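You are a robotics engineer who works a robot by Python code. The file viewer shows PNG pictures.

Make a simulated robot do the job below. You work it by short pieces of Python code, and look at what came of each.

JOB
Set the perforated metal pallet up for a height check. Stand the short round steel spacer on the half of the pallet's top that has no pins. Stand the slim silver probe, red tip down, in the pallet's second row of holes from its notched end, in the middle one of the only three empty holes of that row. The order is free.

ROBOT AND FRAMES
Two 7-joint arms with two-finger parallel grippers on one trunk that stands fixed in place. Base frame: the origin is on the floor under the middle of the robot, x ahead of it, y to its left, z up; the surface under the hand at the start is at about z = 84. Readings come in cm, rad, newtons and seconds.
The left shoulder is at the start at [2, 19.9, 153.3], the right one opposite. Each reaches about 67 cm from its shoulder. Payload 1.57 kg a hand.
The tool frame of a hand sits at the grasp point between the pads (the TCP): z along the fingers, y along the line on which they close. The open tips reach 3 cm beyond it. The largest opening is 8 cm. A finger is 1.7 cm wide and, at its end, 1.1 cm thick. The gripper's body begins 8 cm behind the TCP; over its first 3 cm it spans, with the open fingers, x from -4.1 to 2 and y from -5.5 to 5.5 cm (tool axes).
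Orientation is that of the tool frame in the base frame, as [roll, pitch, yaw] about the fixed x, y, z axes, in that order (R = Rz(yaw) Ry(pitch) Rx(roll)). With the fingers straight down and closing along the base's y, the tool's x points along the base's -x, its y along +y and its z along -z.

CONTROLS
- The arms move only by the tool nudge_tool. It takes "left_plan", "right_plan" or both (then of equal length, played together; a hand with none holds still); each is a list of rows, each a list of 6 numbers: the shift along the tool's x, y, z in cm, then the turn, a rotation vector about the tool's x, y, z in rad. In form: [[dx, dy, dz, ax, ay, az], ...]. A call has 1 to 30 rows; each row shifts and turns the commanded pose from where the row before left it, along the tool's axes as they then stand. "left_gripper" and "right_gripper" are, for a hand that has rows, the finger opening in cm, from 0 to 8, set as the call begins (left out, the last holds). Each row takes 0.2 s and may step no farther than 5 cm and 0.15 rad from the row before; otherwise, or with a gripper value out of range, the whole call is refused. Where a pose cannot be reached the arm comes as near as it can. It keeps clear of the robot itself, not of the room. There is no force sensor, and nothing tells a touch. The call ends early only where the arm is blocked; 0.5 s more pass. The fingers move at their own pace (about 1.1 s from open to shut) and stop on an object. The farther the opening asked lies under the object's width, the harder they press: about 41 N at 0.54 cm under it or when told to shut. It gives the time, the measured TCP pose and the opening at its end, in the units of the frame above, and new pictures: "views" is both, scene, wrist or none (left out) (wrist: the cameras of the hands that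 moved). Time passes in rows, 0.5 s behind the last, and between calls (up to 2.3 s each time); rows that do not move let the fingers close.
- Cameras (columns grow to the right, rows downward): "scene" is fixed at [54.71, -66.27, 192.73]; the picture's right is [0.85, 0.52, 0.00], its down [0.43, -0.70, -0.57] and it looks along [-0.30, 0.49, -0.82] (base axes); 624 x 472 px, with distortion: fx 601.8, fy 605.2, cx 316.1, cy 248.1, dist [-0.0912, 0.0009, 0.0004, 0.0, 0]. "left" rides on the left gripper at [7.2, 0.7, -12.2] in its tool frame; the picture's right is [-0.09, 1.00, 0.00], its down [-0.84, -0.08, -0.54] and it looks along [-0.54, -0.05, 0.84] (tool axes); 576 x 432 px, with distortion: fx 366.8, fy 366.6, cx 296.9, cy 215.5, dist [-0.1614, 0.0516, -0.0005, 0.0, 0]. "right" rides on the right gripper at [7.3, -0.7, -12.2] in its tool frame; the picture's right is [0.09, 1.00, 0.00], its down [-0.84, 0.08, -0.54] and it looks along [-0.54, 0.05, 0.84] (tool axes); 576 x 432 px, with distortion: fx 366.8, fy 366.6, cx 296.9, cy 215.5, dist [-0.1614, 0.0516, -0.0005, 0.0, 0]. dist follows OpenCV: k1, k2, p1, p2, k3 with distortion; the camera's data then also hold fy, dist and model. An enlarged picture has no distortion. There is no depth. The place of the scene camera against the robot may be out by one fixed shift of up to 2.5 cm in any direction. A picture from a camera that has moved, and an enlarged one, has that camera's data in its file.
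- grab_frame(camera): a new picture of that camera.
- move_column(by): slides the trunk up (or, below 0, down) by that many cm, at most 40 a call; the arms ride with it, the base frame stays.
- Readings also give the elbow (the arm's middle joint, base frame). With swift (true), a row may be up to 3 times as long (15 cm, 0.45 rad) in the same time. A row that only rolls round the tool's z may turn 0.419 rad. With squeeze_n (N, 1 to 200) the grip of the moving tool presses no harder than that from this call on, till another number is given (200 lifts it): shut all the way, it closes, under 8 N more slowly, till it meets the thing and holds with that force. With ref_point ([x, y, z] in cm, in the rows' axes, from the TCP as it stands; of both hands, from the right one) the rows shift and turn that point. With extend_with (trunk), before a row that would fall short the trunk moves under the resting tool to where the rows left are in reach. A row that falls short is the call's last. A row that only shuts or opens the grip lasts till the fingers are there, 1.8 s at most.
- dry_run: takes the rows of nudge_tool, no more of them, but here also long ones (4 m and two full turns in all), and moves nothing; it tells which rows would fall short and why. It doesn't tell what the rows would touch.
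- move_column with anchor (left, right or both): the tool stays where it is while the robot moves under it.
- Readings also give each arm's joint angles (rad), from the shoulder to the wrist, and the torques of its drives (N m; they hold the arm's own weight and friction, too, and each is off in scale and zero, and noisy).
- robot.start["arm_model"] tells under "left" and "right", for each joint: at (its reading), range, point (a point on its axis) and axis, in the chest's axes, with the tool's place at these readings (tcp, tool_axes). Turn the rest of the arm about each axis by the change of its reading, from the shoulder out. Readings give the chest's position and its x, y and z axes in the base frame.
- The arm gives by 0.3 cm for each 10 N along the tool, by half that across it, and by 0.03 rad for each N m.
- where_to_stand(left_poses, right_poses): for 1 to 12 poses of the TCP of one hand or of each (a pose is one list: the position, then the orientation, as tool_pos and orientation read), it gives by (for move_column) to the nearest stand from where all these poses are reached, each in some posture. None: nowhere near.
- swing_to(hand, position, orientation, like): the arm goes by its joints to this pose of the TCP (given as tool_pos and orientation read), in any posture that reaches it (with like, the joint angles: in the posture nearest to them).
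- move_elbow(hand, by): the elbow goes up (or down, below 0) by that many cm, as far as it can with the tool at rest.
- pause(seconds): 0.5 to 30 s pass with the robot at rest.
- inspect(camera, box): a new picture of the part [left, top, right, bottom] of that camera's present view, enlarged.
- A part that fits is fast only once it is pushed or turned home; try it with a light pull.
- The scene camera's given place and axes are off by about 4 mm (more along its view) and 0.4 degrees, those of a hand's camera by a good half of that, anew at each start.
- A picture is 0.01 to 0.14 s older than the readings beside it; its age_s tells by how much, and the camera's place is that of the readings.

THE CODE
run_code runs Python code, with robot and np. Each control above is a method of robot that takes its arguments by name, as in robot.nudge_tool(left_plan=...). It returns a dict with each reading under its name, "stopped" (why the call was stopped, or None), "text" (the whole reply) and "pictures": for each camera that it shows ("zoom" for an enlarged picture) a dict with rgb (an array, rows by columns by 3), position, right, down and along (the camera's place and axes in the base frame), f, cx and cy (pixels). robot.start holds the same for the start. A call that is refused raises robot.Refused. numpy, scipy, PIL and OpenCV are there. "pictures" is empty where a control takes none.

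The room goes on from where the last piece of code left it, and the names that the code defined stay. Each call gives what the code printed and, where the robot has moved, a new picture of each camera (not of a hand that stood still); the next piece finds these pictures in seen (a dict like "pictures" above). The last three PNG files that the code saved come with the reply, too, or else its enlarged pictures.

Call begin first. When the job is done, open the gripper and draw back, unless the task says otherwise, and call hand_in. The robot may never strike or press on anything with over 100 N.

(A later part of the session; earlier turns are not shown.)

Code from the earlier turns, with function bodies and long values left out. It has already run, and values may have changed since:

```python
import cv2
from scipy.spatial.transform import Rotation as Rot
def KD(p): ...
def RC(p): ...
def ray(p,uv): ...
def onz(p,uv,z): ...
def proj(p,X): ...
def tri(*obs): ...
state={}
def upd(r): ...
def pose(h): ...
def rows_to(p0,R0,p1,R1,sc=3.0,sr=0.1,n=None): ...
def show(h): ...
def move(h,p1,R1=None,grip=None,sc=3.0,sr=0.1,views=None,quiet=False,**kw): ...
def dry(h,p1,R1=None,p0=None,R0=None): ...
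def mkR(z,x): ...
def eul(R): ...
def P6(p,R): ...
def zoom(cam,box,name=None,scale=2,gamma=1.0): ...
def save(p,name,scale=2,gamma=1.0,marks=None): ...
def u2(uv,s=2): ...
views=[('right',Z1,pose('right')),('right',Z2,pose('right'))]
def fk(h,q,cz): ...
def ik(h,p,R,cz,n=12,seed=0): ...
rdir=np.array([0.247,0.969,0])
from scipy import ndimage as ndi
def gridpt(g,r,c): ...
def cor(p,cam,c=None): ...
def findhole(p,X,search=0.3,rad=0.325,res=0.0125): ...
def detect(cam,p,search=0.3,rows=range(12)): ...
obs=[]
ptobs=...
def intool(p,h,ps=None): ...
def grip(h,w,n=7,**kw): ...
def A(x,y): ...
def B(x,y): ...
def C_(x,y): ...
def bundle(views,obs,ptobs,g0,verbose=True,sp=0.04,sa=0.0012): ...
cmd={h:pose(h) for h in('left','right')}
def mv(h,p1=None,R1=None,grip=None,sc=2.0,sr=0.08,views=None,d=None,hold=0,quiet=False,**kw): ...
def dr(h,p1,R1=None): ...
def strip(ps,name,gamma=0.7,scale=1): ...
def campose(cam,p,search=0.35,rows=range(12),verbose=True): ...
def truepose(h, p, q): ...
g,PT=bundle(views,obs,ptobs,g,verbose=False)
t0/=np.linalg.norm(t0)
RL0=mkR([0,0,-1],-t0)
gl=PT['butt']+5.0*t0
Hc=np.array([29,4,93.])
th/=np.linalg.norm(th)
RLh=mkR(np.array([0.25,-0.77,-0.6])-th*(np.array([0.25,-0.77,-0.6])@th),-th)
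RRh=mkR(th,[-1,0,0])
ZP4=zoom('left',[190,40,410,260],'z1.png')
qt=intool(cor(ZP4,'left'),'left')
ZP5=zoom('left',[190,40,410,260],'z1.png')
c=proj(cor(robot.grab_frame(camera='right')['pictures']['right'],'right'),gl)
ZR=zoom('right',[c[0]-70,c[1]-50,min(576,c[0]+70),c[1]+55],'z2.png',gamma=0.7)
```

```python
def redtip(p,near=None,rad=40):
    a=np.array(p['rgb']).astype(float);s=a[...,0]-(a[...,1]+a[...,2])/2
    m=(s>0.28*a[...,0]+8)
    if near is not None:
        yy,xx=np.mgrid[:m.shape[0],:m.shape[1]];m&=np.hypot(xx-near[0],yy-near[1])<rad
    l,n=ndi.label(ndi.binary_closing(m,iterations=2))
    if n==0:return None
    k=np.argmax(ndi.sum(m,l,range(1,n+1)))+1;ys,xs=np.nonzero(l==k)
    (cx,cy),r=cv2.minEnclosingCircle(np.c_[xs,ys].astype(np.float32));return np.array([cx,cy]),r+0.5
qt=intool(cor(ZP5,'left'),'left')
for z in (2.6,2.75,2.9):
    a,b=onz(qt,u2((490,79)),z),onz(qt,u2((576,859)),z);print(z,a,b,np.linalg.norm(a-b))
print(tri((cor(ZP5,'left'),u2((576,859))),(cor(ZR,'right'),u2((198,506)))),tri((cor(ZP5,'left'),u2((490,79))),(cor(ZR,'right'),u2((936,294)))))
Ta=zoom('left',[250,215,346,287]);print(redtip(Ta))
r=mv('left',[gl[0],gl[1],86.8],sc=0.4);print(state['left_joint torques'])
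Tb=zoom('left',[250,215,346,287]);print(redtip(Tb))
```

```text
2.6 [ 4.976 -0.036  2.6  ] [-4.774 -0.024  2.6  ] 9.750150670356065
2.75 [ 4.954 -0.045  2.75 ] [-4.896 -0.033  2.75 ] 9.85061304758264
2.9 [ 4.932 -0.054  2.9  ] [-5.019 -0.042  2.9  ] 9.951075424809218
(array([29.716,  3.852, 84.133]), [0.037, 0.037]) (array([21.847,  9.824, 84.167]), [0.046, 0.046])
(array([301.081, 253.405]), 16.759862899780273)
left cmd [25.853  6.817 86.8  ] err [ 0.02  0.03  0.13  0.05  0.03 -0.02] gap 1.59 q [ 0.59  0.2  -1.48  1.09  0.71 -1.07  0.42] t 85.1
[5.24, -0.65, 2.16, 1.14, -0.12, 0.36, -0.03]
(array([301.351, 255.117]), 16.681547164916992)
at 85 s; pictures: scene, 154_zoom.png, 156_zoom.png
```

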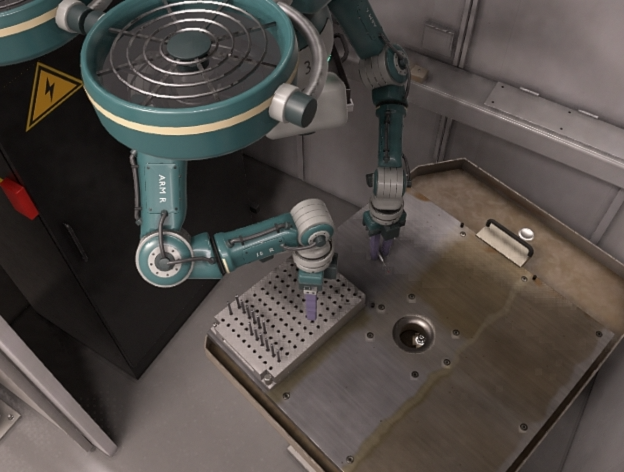

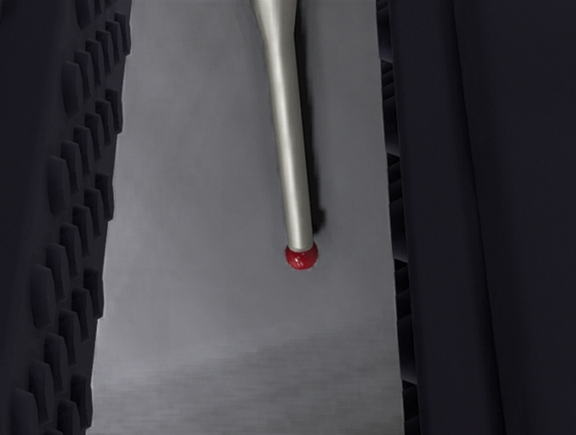

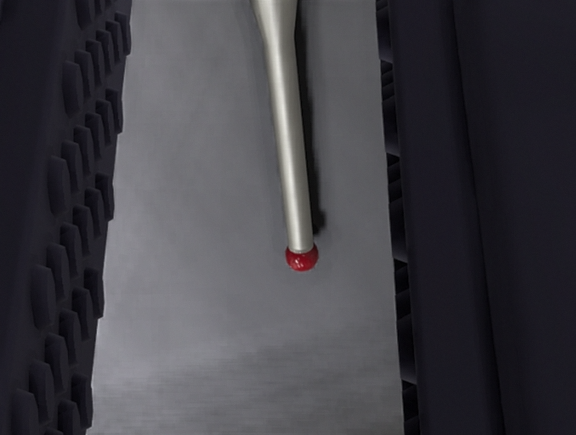

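```python
r=mv('left',[gl[0],gl[1],86.86],sc=0.4)
r=mv('left',grip=0,hold=5)
Ta=zoom('left',[190,40,410,280])
r=mv('left',d=[0,0,0.6],sc=0.2)
Tb=zoom('left',[190,40,410,280])
r=upd(robot.pause(seconds=2));print(state['left_finger_gap'])
Tc=zoom('left',[190,40,410,280])
strip([{'rgb':T['rgb'][:,180:400]} for T in (Ta,Tb,Tc)],'z1.png',0.8,2)
ZR=zoom('right',[c[0]-70,c[1]-50,min(576,c[0]+70),c[1]+55],'z2.png',gamma=0.7)
```

```text
left cmd [25.853  6.817 86.86 ] err [ 0.02  0.03  0.07  0.05  0.03 -0.02] gap 1.58 q [ 0.59  0.2  -1.48  1.09  0.71 -1.07  0.42] t 85.6
left cmd [25.853  6.817 86.86 ] err [ 0.05  0.02  0.07  0.05  0.03 -0.02] gap 0.35 q [ 0.59  0.2  -1.48  1.09  0.71 -1.07  0.42] t 87.3
left cmd [25.853  6.817 87.46 ] err [-0.    0.09  0.1   0.11 -0.01 -0.02] gap 0.34 q [ 0.61  0.22 -1.52  1.12  0.73 -1.07  0.45] t 88.3
0.34
at 90 s; pictures: scene, left, z1.png, z2.png
```

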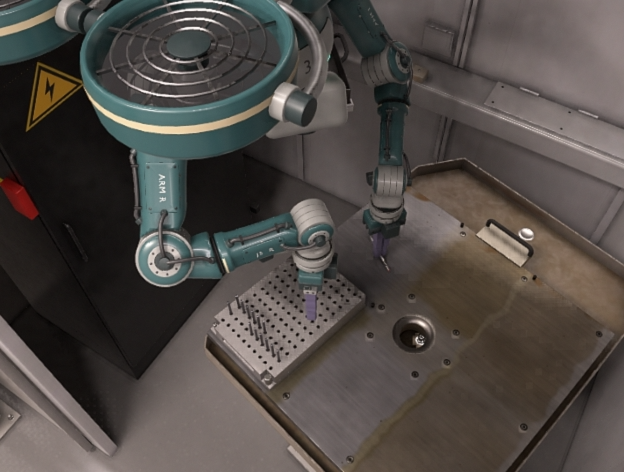

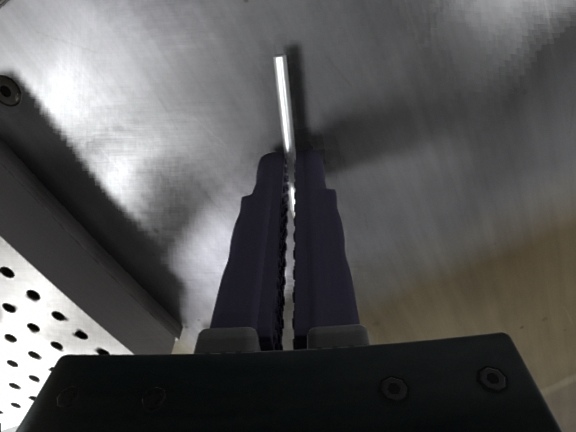

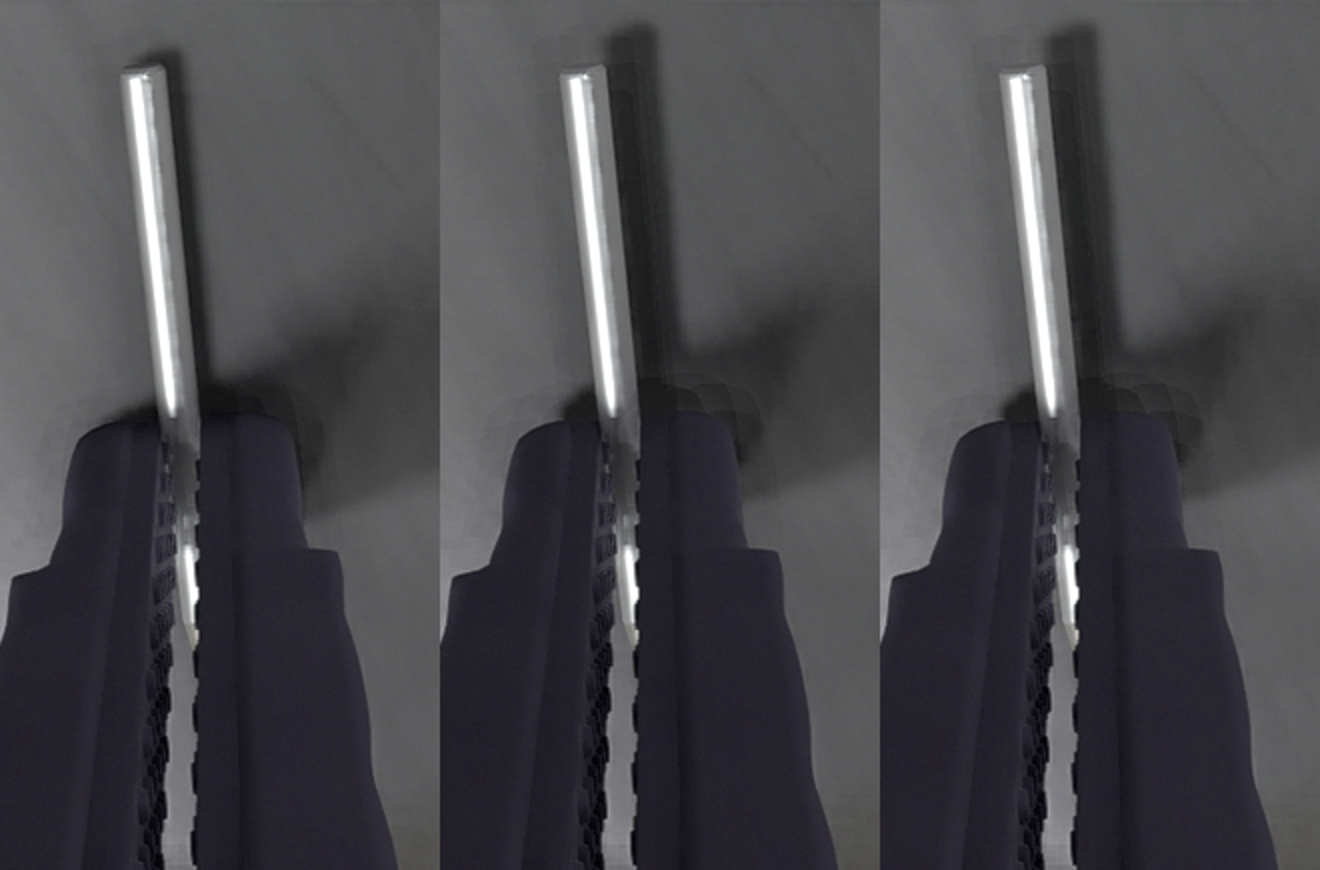

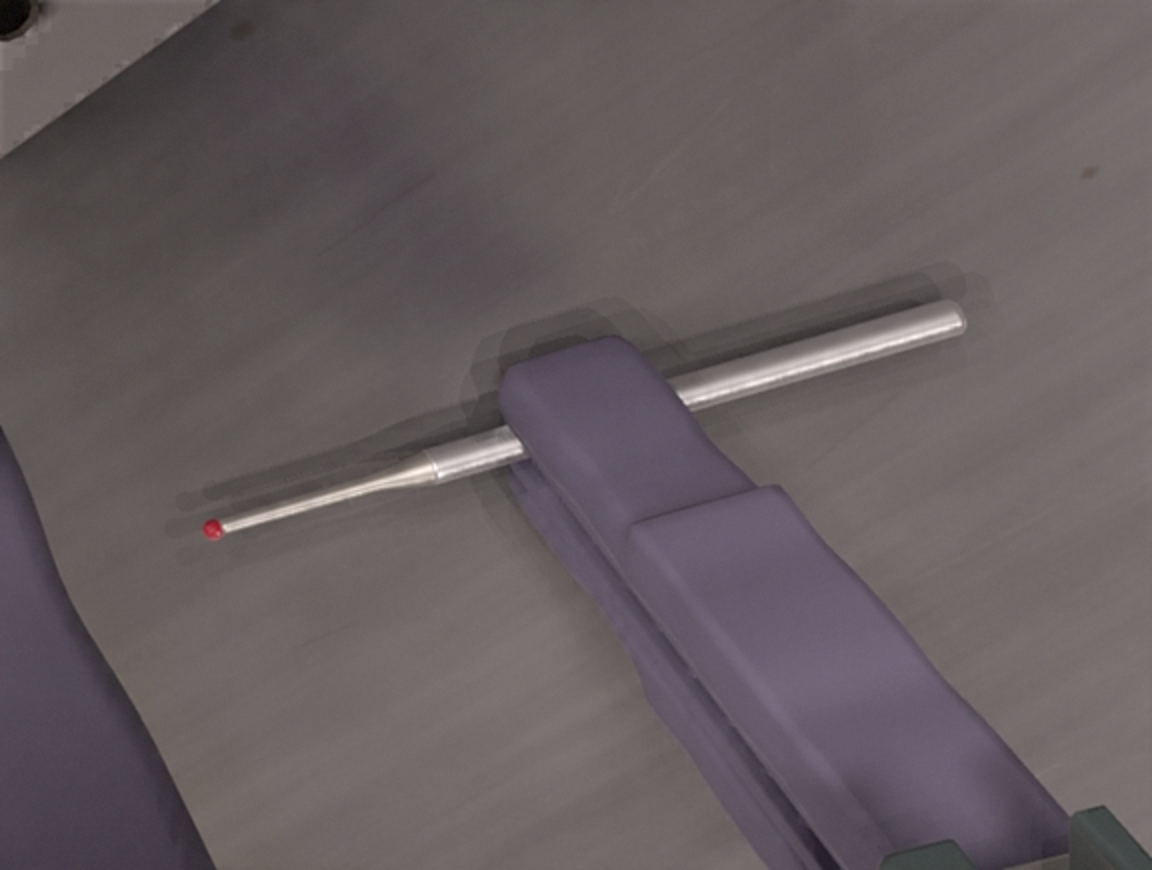

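```python
Hc=np.array([29,5,91.5])
r=mv('left',[27.5,6.5,93],sc=0.8)
print(np.degrees(np.linalg.norm(Rot.from_matrix(RL0.T@RLh).as_rotvec())))
r0=dr('left',Hc-2.72*RLh[:,2],RLh)
Rm=RL0@Rot.from_rotvec(0.5*Rot.from_matrix(RL0.T@RLh).as_rotvec()).as_matrix()
r=mv('left',Hc+[0,0,-0.5]-2.72*Rm[:,2],Rm,sr=0.06)
Td=zoom('left',[190,40,410,280])
strip([{'rgb':T['rgb'][:,180:400]} for T in (Tc,Td)],'z1.png',0.8,2)
```

```text
left cmd [27.5  6.5 93. ] err [ 0.02 -0.06  0.06  0.05  0.03 -0.02] gap 0.34 q [ 0.7   0.3  -1.47  1.37  0.78 -1.27  0.5 ] t 92.2
133.5351582424696
every row is in reach
left cmd [29.402  6.375 93.312] err [-0.    0.06  0.09  0.25  0.08  0.06] gap 0.34 q [ 0.54  0.37 -0.99  1.08  1.29 -1.1   0.72] t 96.5
at 97 s; pictures: scene, left, z1.png
```

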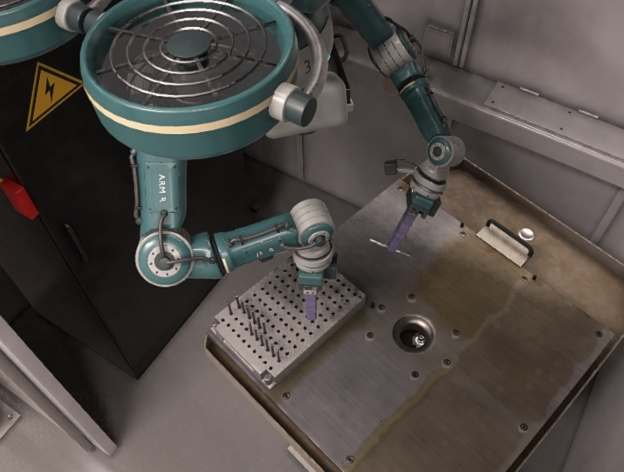

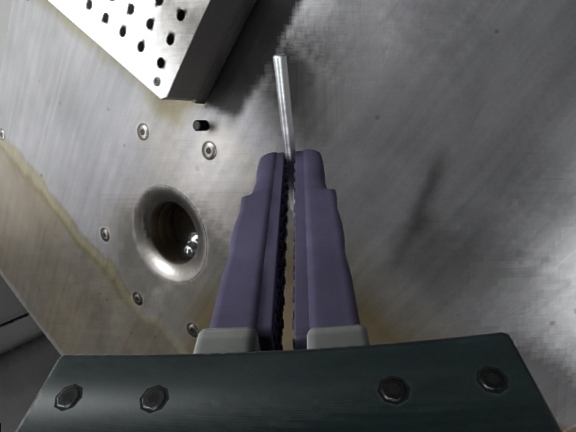

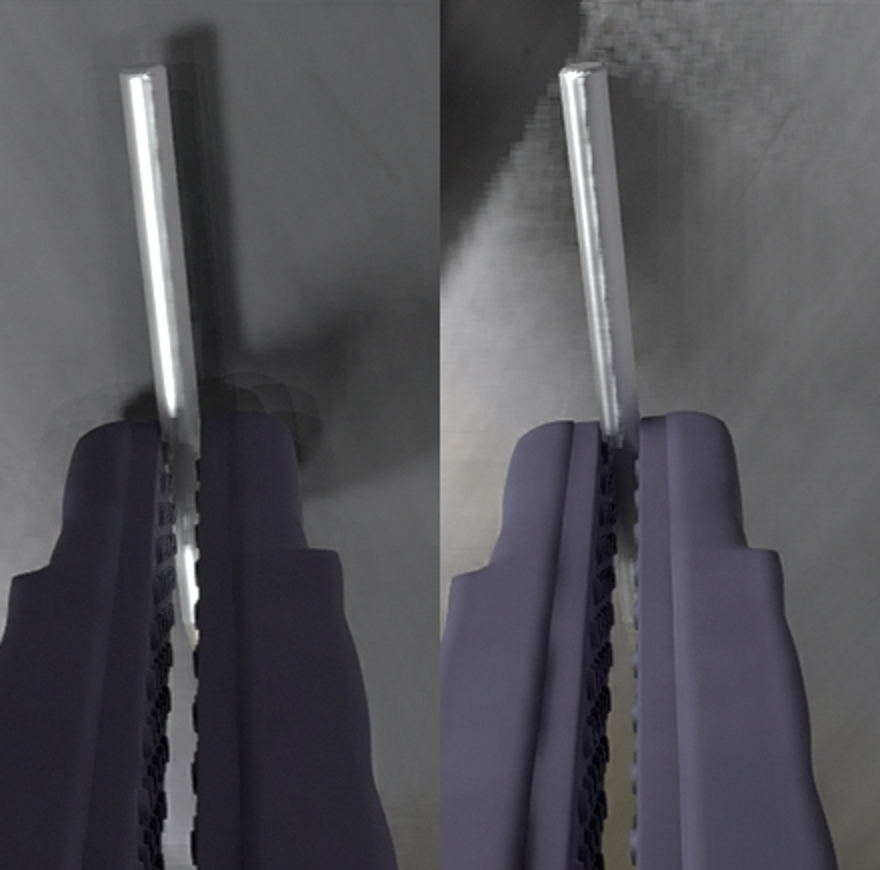

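```python
def zat(cam,X,half,name=None,gamma=0.7,scale=2):
    p=robot.grab_frame(camera=cam)['pictures'][cam];c=proj(cor(p,cam),X);Hh,W=p['rgb'].shape[:2]
    hx=half;hy=half*Hh/W
    x0=np.clip(c[0]-hx,0,W-2*hx);y0=np.clip(c[1]-hy,0,Hh-2*hy)
    return zoom(cam,[x0,y0,x0+2*hx,y0+2*hy],name,scale,gamma)
P,R=pose('left');gc=P+2.72*R[:,2]
Za=zat('right',gc,85,'z1.png');Zb=zat('scene',gc,40,'z2.png')
pr=np.array([P+R@np.array(v) for v in ([4.95,0,2.72],[-4.9,0,2.72],[-1.92,0,2.72])])
print((proj(cor(Za,'right'),pr)+0.5)*2-0.5,(proj(cor(Zb,'scene'),pr)+0.5)*2-0.5)
print(state['left_finger_gap'])
```

```text
[[779.533 261.912]
 [356.888 530.596]
 [464.257 462.339]] [[297.504 344.149]
 [950.766 611.771]
 [754.584 531.401]]
0.34
at 97 s; pictures: z1.png, z2.png
```

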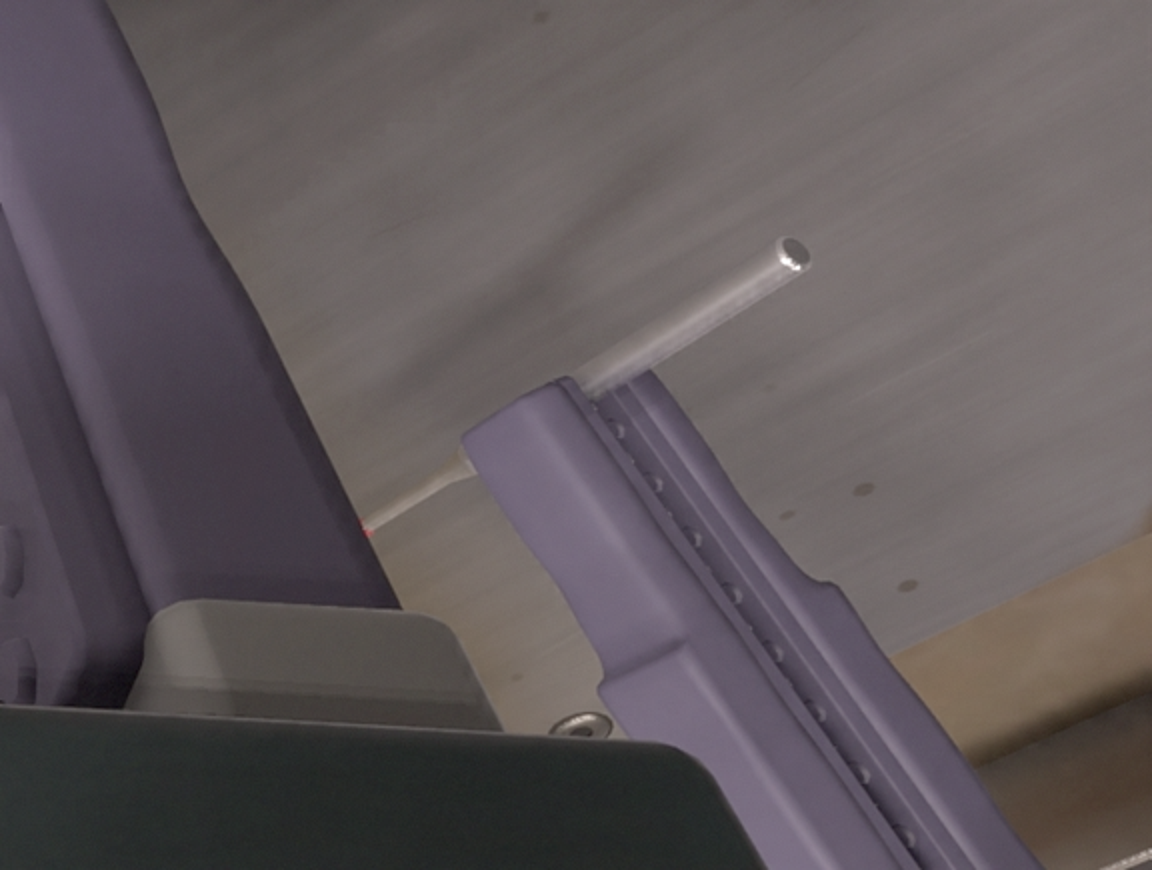

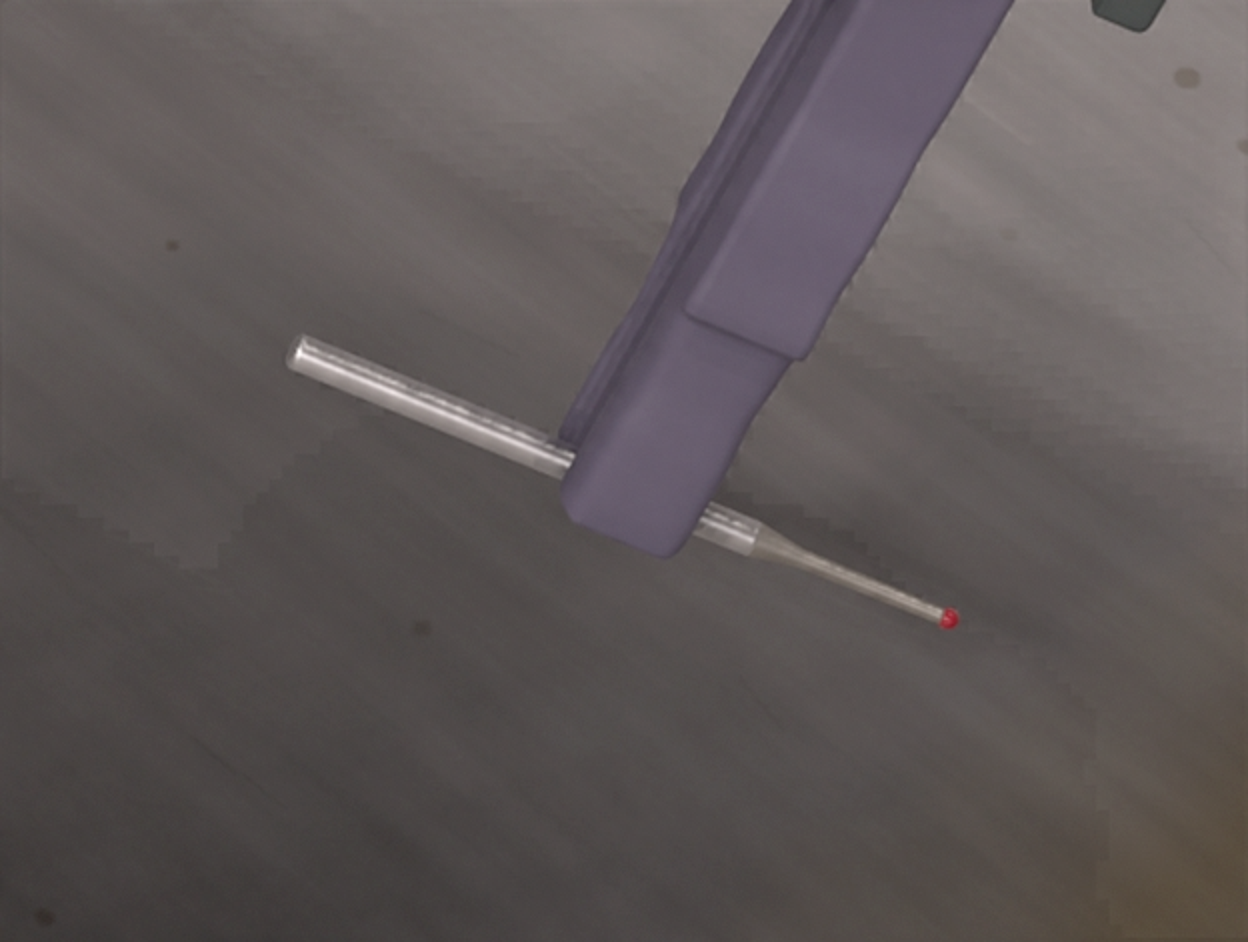

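```python
def remap_px(p,uv,q):
    x=(np.array(uv)-[p['cx'],p['cy']])/p['f'];return x*q['f']+[q['cx'],q['cy']]
print(remap_px(ZP5,u2((557,680)),Td),remap_px(ZP5,u2((490,79)),Td))
Te=zoom('left',[245,160,341,232])
print(remap_px(ZP5,u2((557,680)),Te))
a=np.hstack([cv2.resize(T['rgb'][260:350,260:330],None,fx=6,fy=6,interpolation=cv2.INTER_CUBIC) for T in (Ta,Tc,Td)])
save({'rgb':a},'z1.png',1,0.7)
save(Te,'z2.png',2,0.7,marks=[remap_px(ZP5,u2((557,680)),Te)])
a=np.hstack([cv2.resize(T['rgb'][15:65,225:285],None,fx=7,fy=7,interpolation=cv2.INTER_CUBIC) for T in (Ta,Tc,Td)])
save({'rgb':a},'z3.png',1,0.9)
```

```text
[279.025 311.934] [248.274  36.096]
[300.83  304.766]
at 97 s; pictures: z1.png, z2.png, z3.png
```

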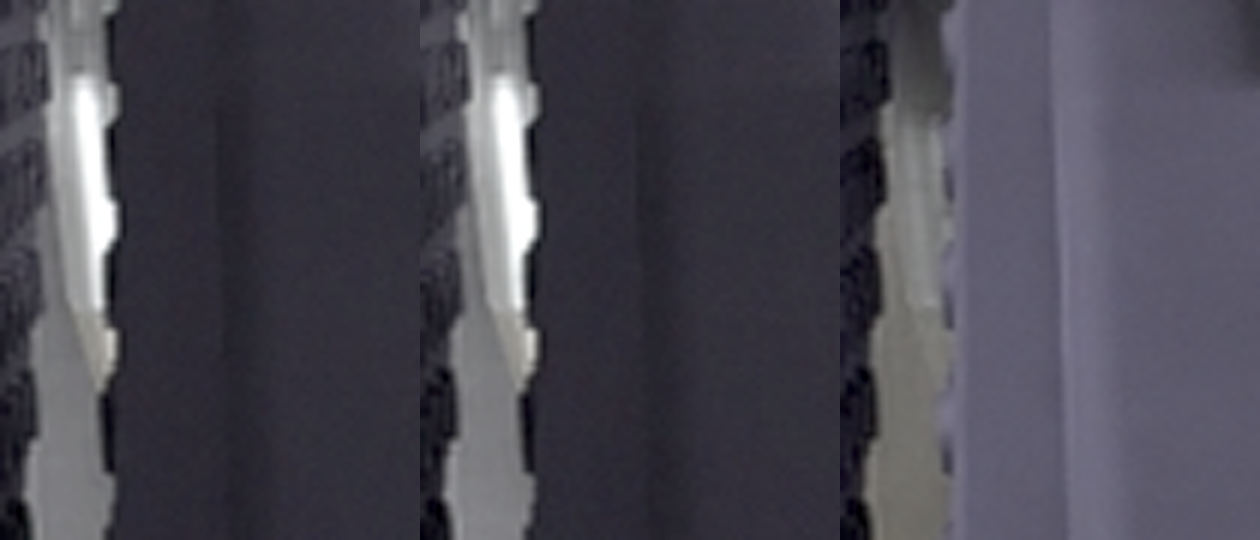

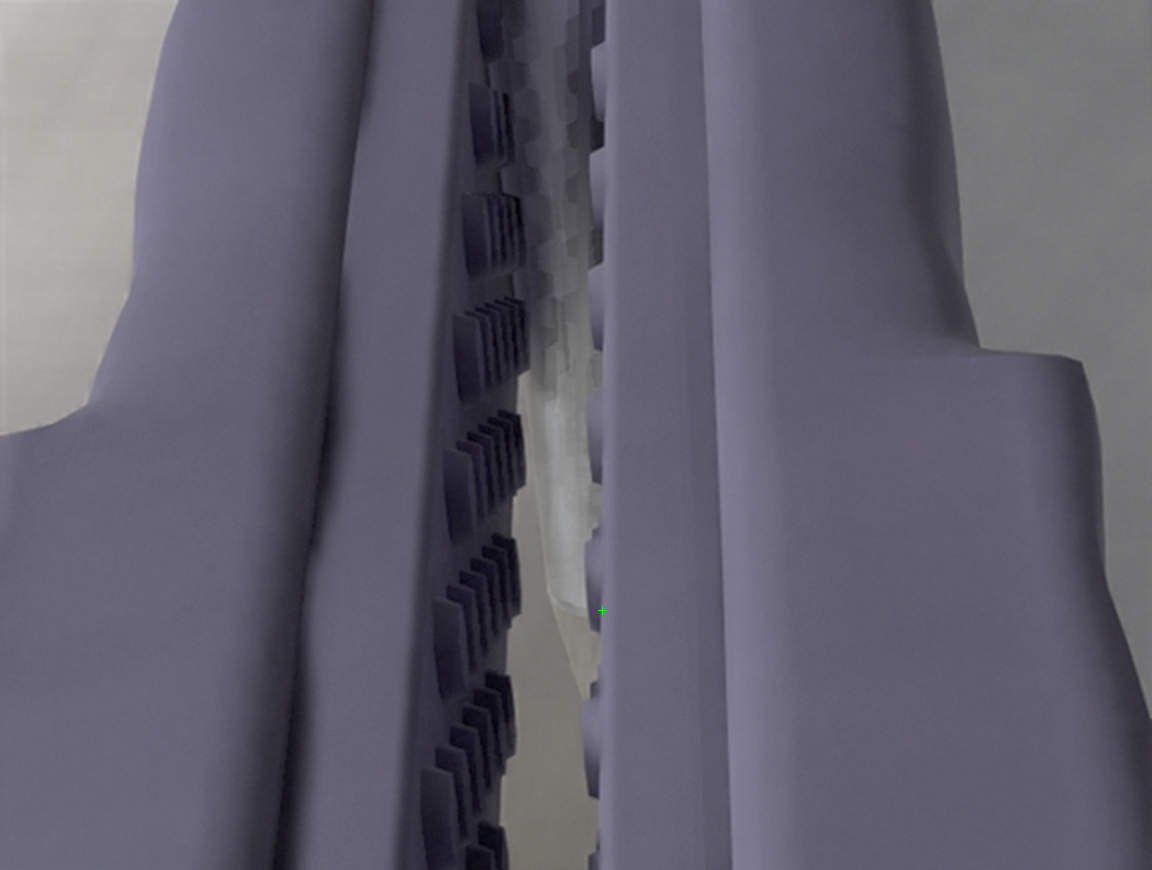

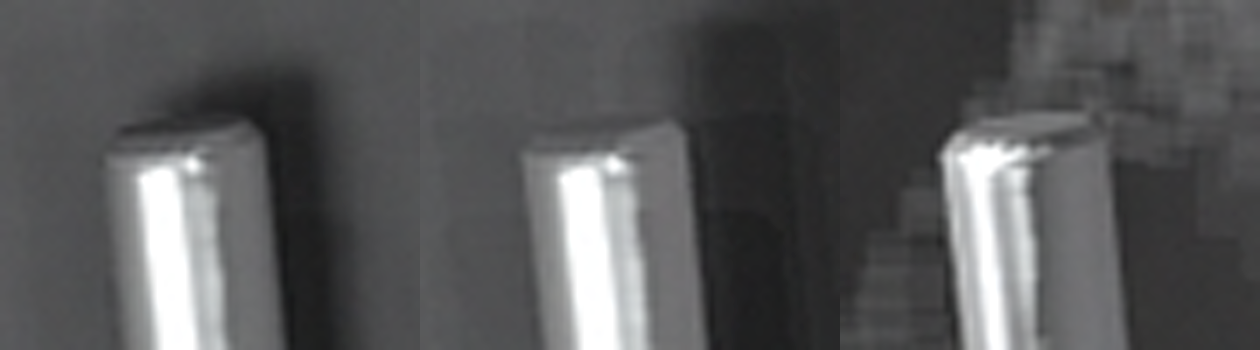

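```python
r=mv('left',Hc-2.72*RLh[:,2],RLh,sr=0.06)
Te2=zoom('left',[245,160,341,232])
P,R=pose('left');butt=P+R@np.array([4.95,-0.0,2.72]);tipw=P+R@np.array([-4.9,0,2.72]);tw=-R[:,0];print(butt,tipw,tw)
RRh=mkR(tw,[-1,0,0])
pre=butt-(3+3.5)*tw
dr('right',pre,RRh)
r=mv('right',pre-2*tw+[0,0,1],RRh,grip=3.0)
r=mv('right',pre,RRh,sc=1,views='both')
Za=zat('right',butt+3*tw,70,'z1.png');Zb=zat('scene',butt+1*tw,50,'z2.png');Zl=zoom('left',[150,0,430,210],'z3.png',gamma=0.7)
```

```text
left cmd [28.331  7.108 93.083] err [-0.05  0.01  0.08  0.1  -0.1   0.27] gap 0.34 q [ 0.09  0.46 -0.64  1.2   1.7  -0.72  1.14] t 101.0
[28.375  1.938 95.405] [29.543  8.066 87.782] [ 0.118  0.622 -0.774]
every row is in reach
right cmd [ 27.368  -3.35  102.984] err [-0.17 -0.1  -0.02  0.23  0.01  0.48] gap 2.96 q [ 0.1   0.44 -0.56  1.88  0.92 -1.21  0.61] t 103.7
right cmd [ 27.605  -2.105 100.436] err [-0.15  0.07 -0.13  0.23  0.01  0.6 ] gap 2.96 q [ 0.11  0.38 -0.6   1.75  0.89 -1.14  0.55] t 104.7
at 105 s; pictures: scene, right, left, z1.png, z2.png, z3.png
```

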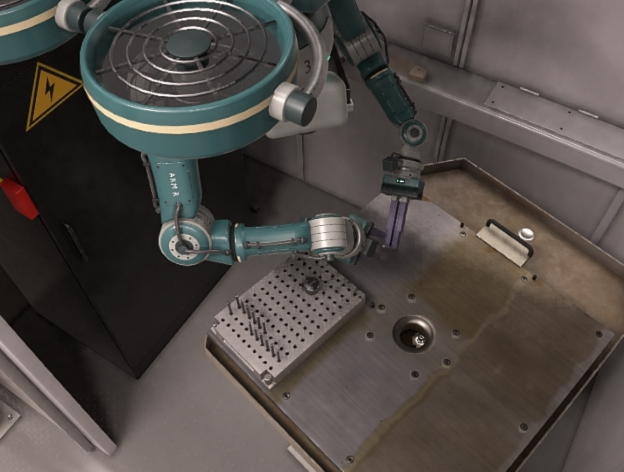

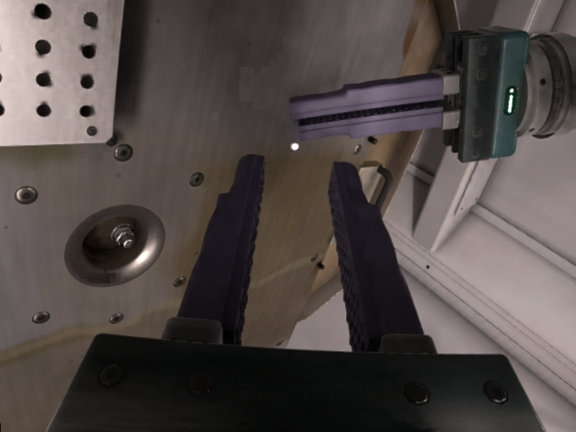

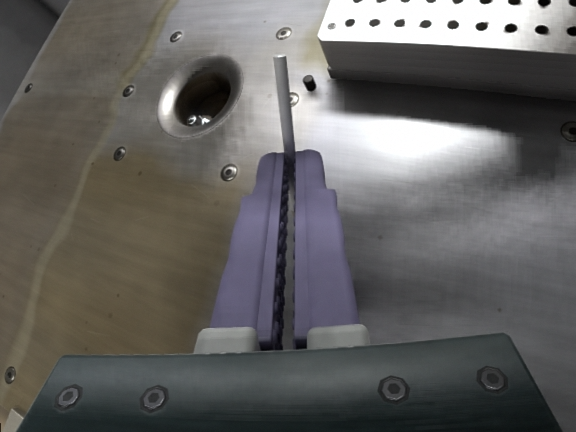

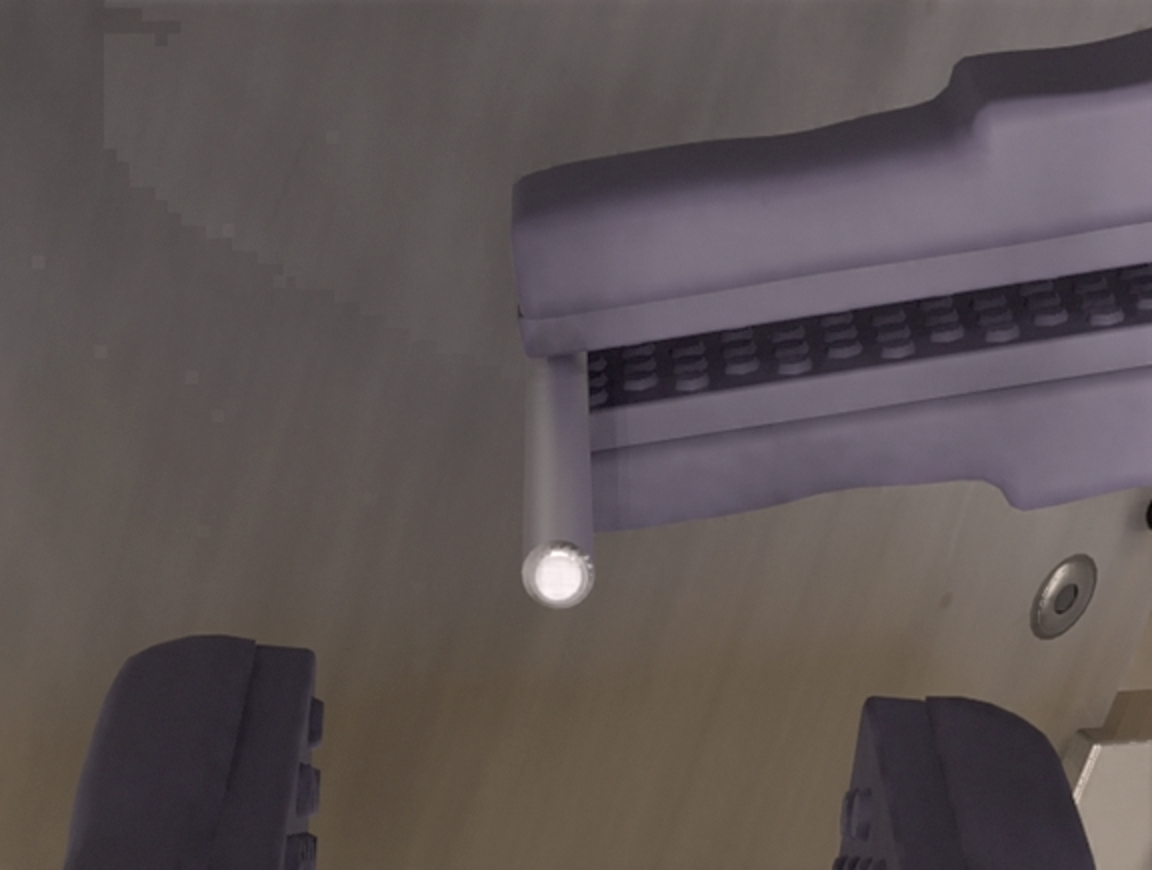

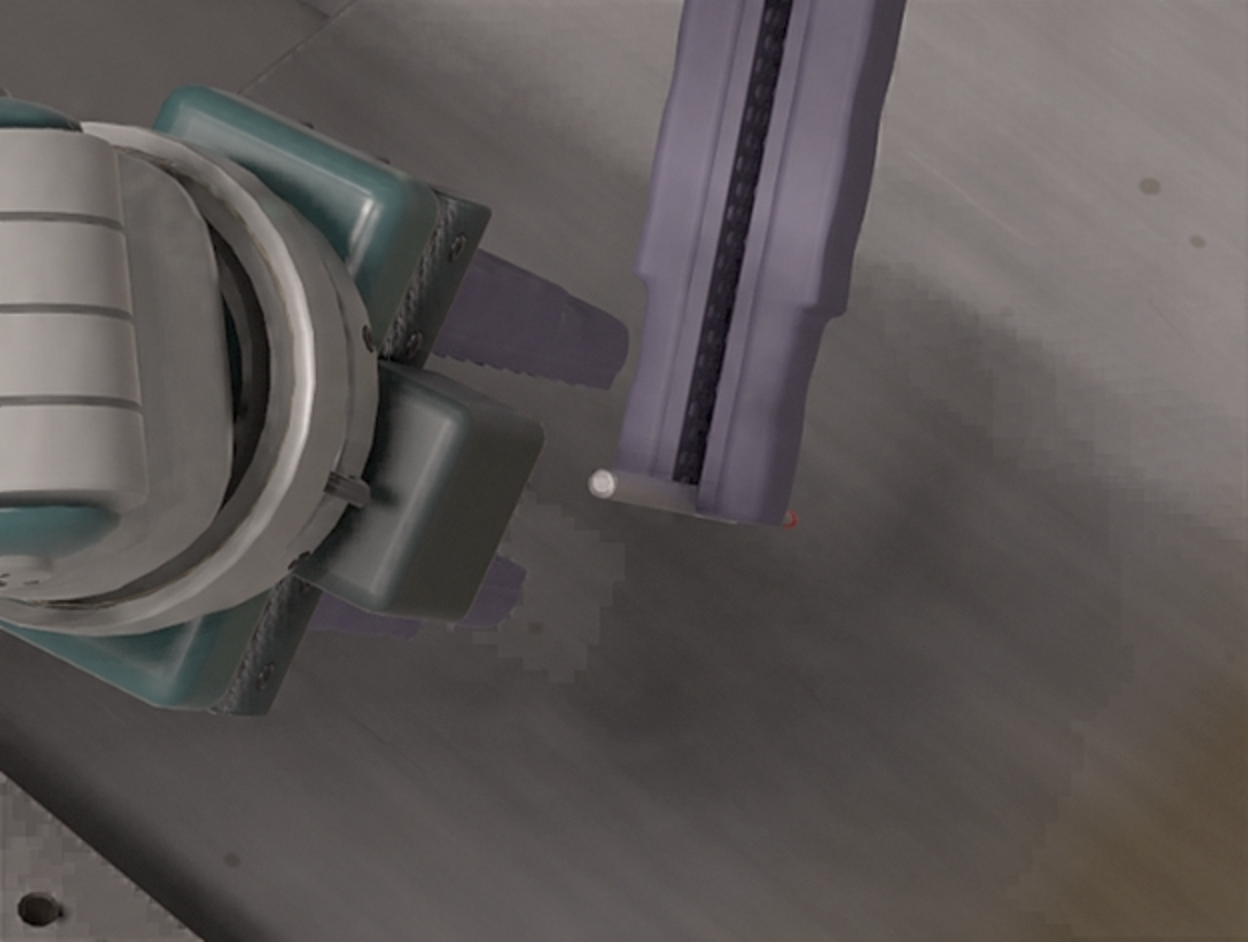

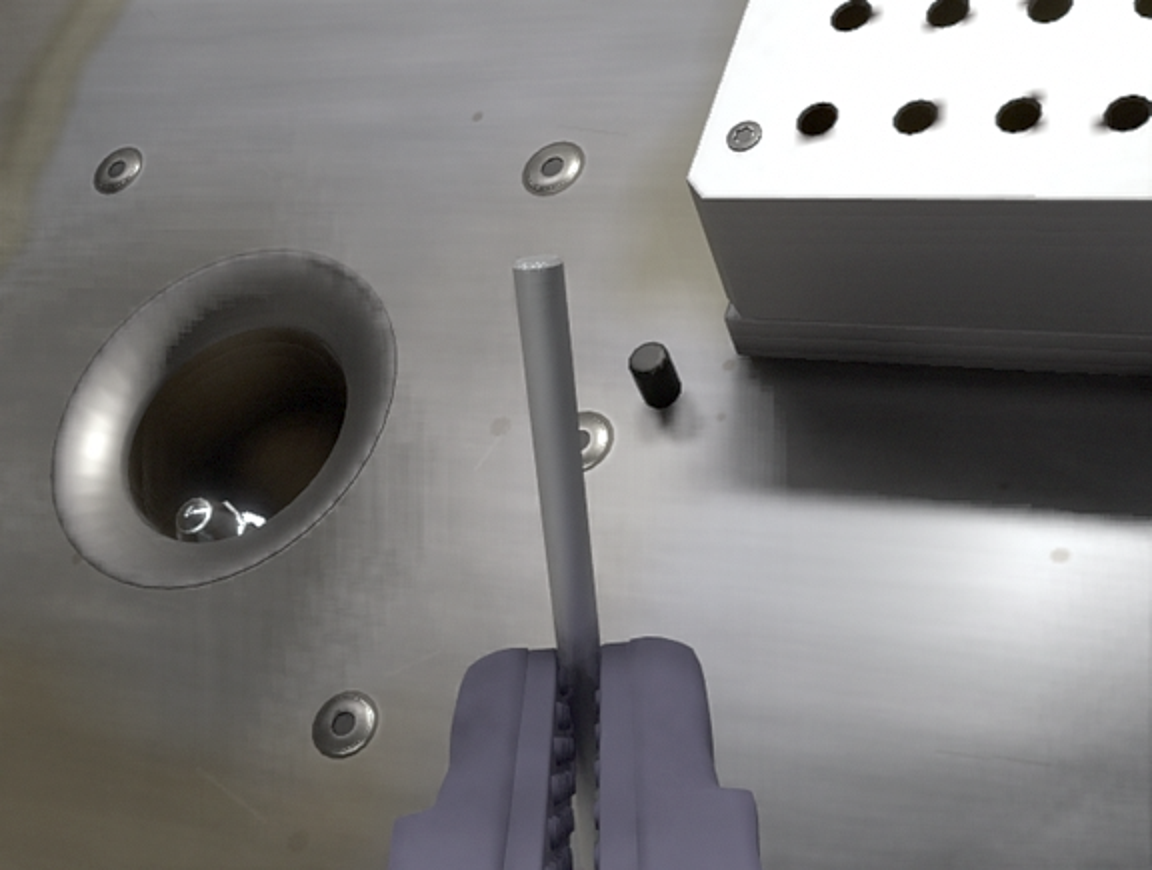

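```python
X,e=tri((cor(Za,'right'),u2((558,574))),(cor(Zl,'left'),u2((538,263))),(cor(Zb,'scene'),u2((602,483))));print(X,e)
P,R=pose('right');print('butt in right',R.T@(X-P),'axis',R.T@tw)
qt=intool(cor(Za,'right'),'right');print(onz(qt,u2((558,574)),6.4))
r=mv('right',pre+6.0*tw,RRh,sc=0.8,grip=2.0,views='both')
Za=zoom('right',[230,110,370,215],'z1.png',gamma=0.7);Zl=zoom('left',[150,0,430,210],'z3.png',gamma=0.7)
```

```text
[28.306  1.876 95.134] [0.013, 0.083, 0.073]
butt in right [-0.113 -0.224  6.54 ] axis [-0.007 -0.005  1.   ]
[-0.071 -0.226  6.4  ]
right cmd [28.316  1.627 95.792] err [ 0.08  0.06 -0.02  0.23  0.01  0.6 ] gap 1.95 q [ 0.17  0.22 -0.67  1.44  0.84 -0.99  0.44] t 106.7
at 107 s; pictures: scene, right, z1.png, z3.png
```

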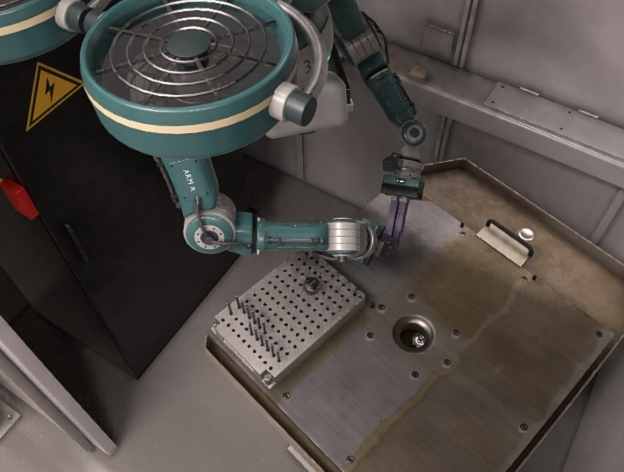

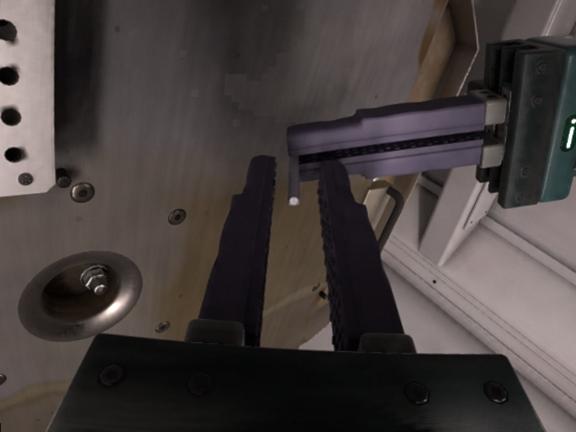

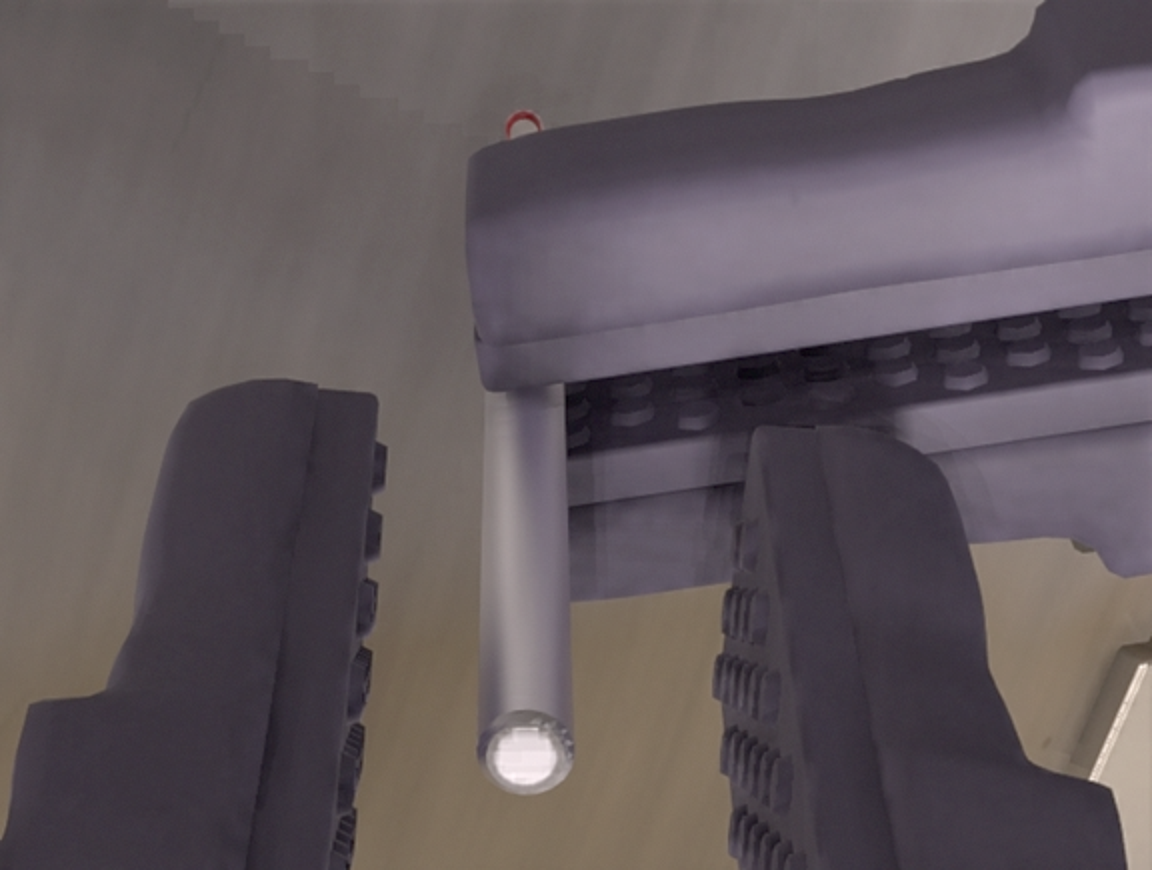

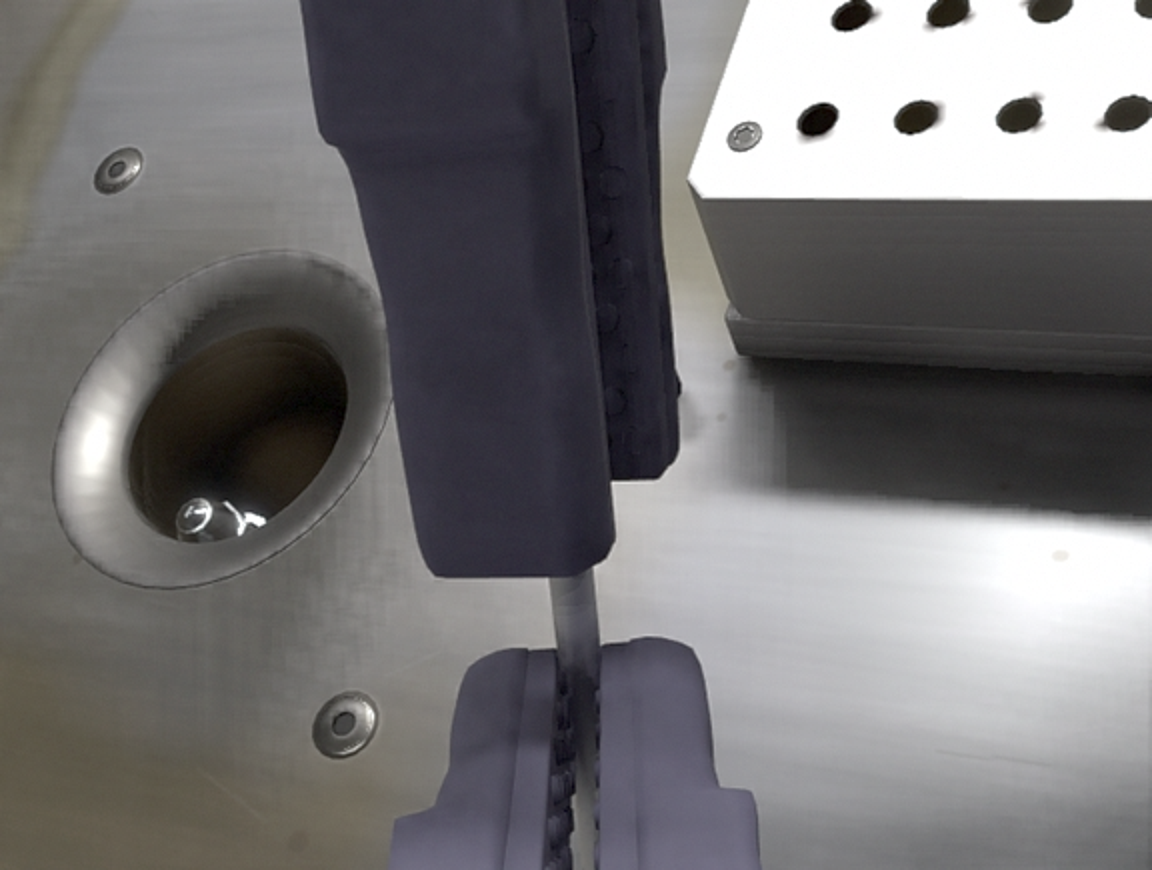

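```python
qt=intool(cor(Za,'right'),'right')
P,R=pose('right');PLl,RLl=pose('left')
print('by left pose',R.T@(PLl+RLl@np.array([4.95,0,2.72])-P),R.T@(PLl+RLl@np.array([-4.9,0,2.72])-P),'by tri',R.T@(X-P))
for z in (0.4,0.6,0.8):
    print(onz(qt,u2((526,752)),z),onz(qt,u2((523,128)),z+9.84),'dia',np.linalg.norm(onz(qt,u2((477,752)),z)-onz(qt,u2((575,752)),z)))
print('finger corners',onz(qt,u2((377,394)),2.9),onz(qt,u2((756,426)),2.9))
```

```text
by left pose [ 0.088 -0.034  0.442] [ 0.009 -0.076 10.291] by tri [ 0.164 -0.255  0.596]
[ 0.18  -0.234  0.4  ] [ 0.042 -0.255 10.24 ] dia 0.4886191877674687
[ 0.063 -0.224  0.6  ] [-0.025 -0.25  10.44 ] dia 0.49628415121103236
[-0.054 -0.214  0.8  ] [-0.093 -0.244 10.64 ] dia 0.5039491146545961
finger corners [ 0.935 -1.131  2.9  ] [0.931 0.987 2.9  ]
at 107 s; pictures: none, as the robot has not moved
```

```python
r=mv('right',d=RRh@np.array([0.03,-0.15,0.05]),grip=1.0,hold=2)
Za=zoom('right',[230,110,370,215],'z1.png',gamma=0.7)
```

```text
right cmd [28.292  1.544 95.657] err [-0.09 -0.   -0.09  0.24  0.07  0.02] gap 0.91 q [ 0.16  0.22 -0.67  1.44  0.83 -0.98  0.45] t 107.4
at 107 s; pictures: scene, right, z1.png
```

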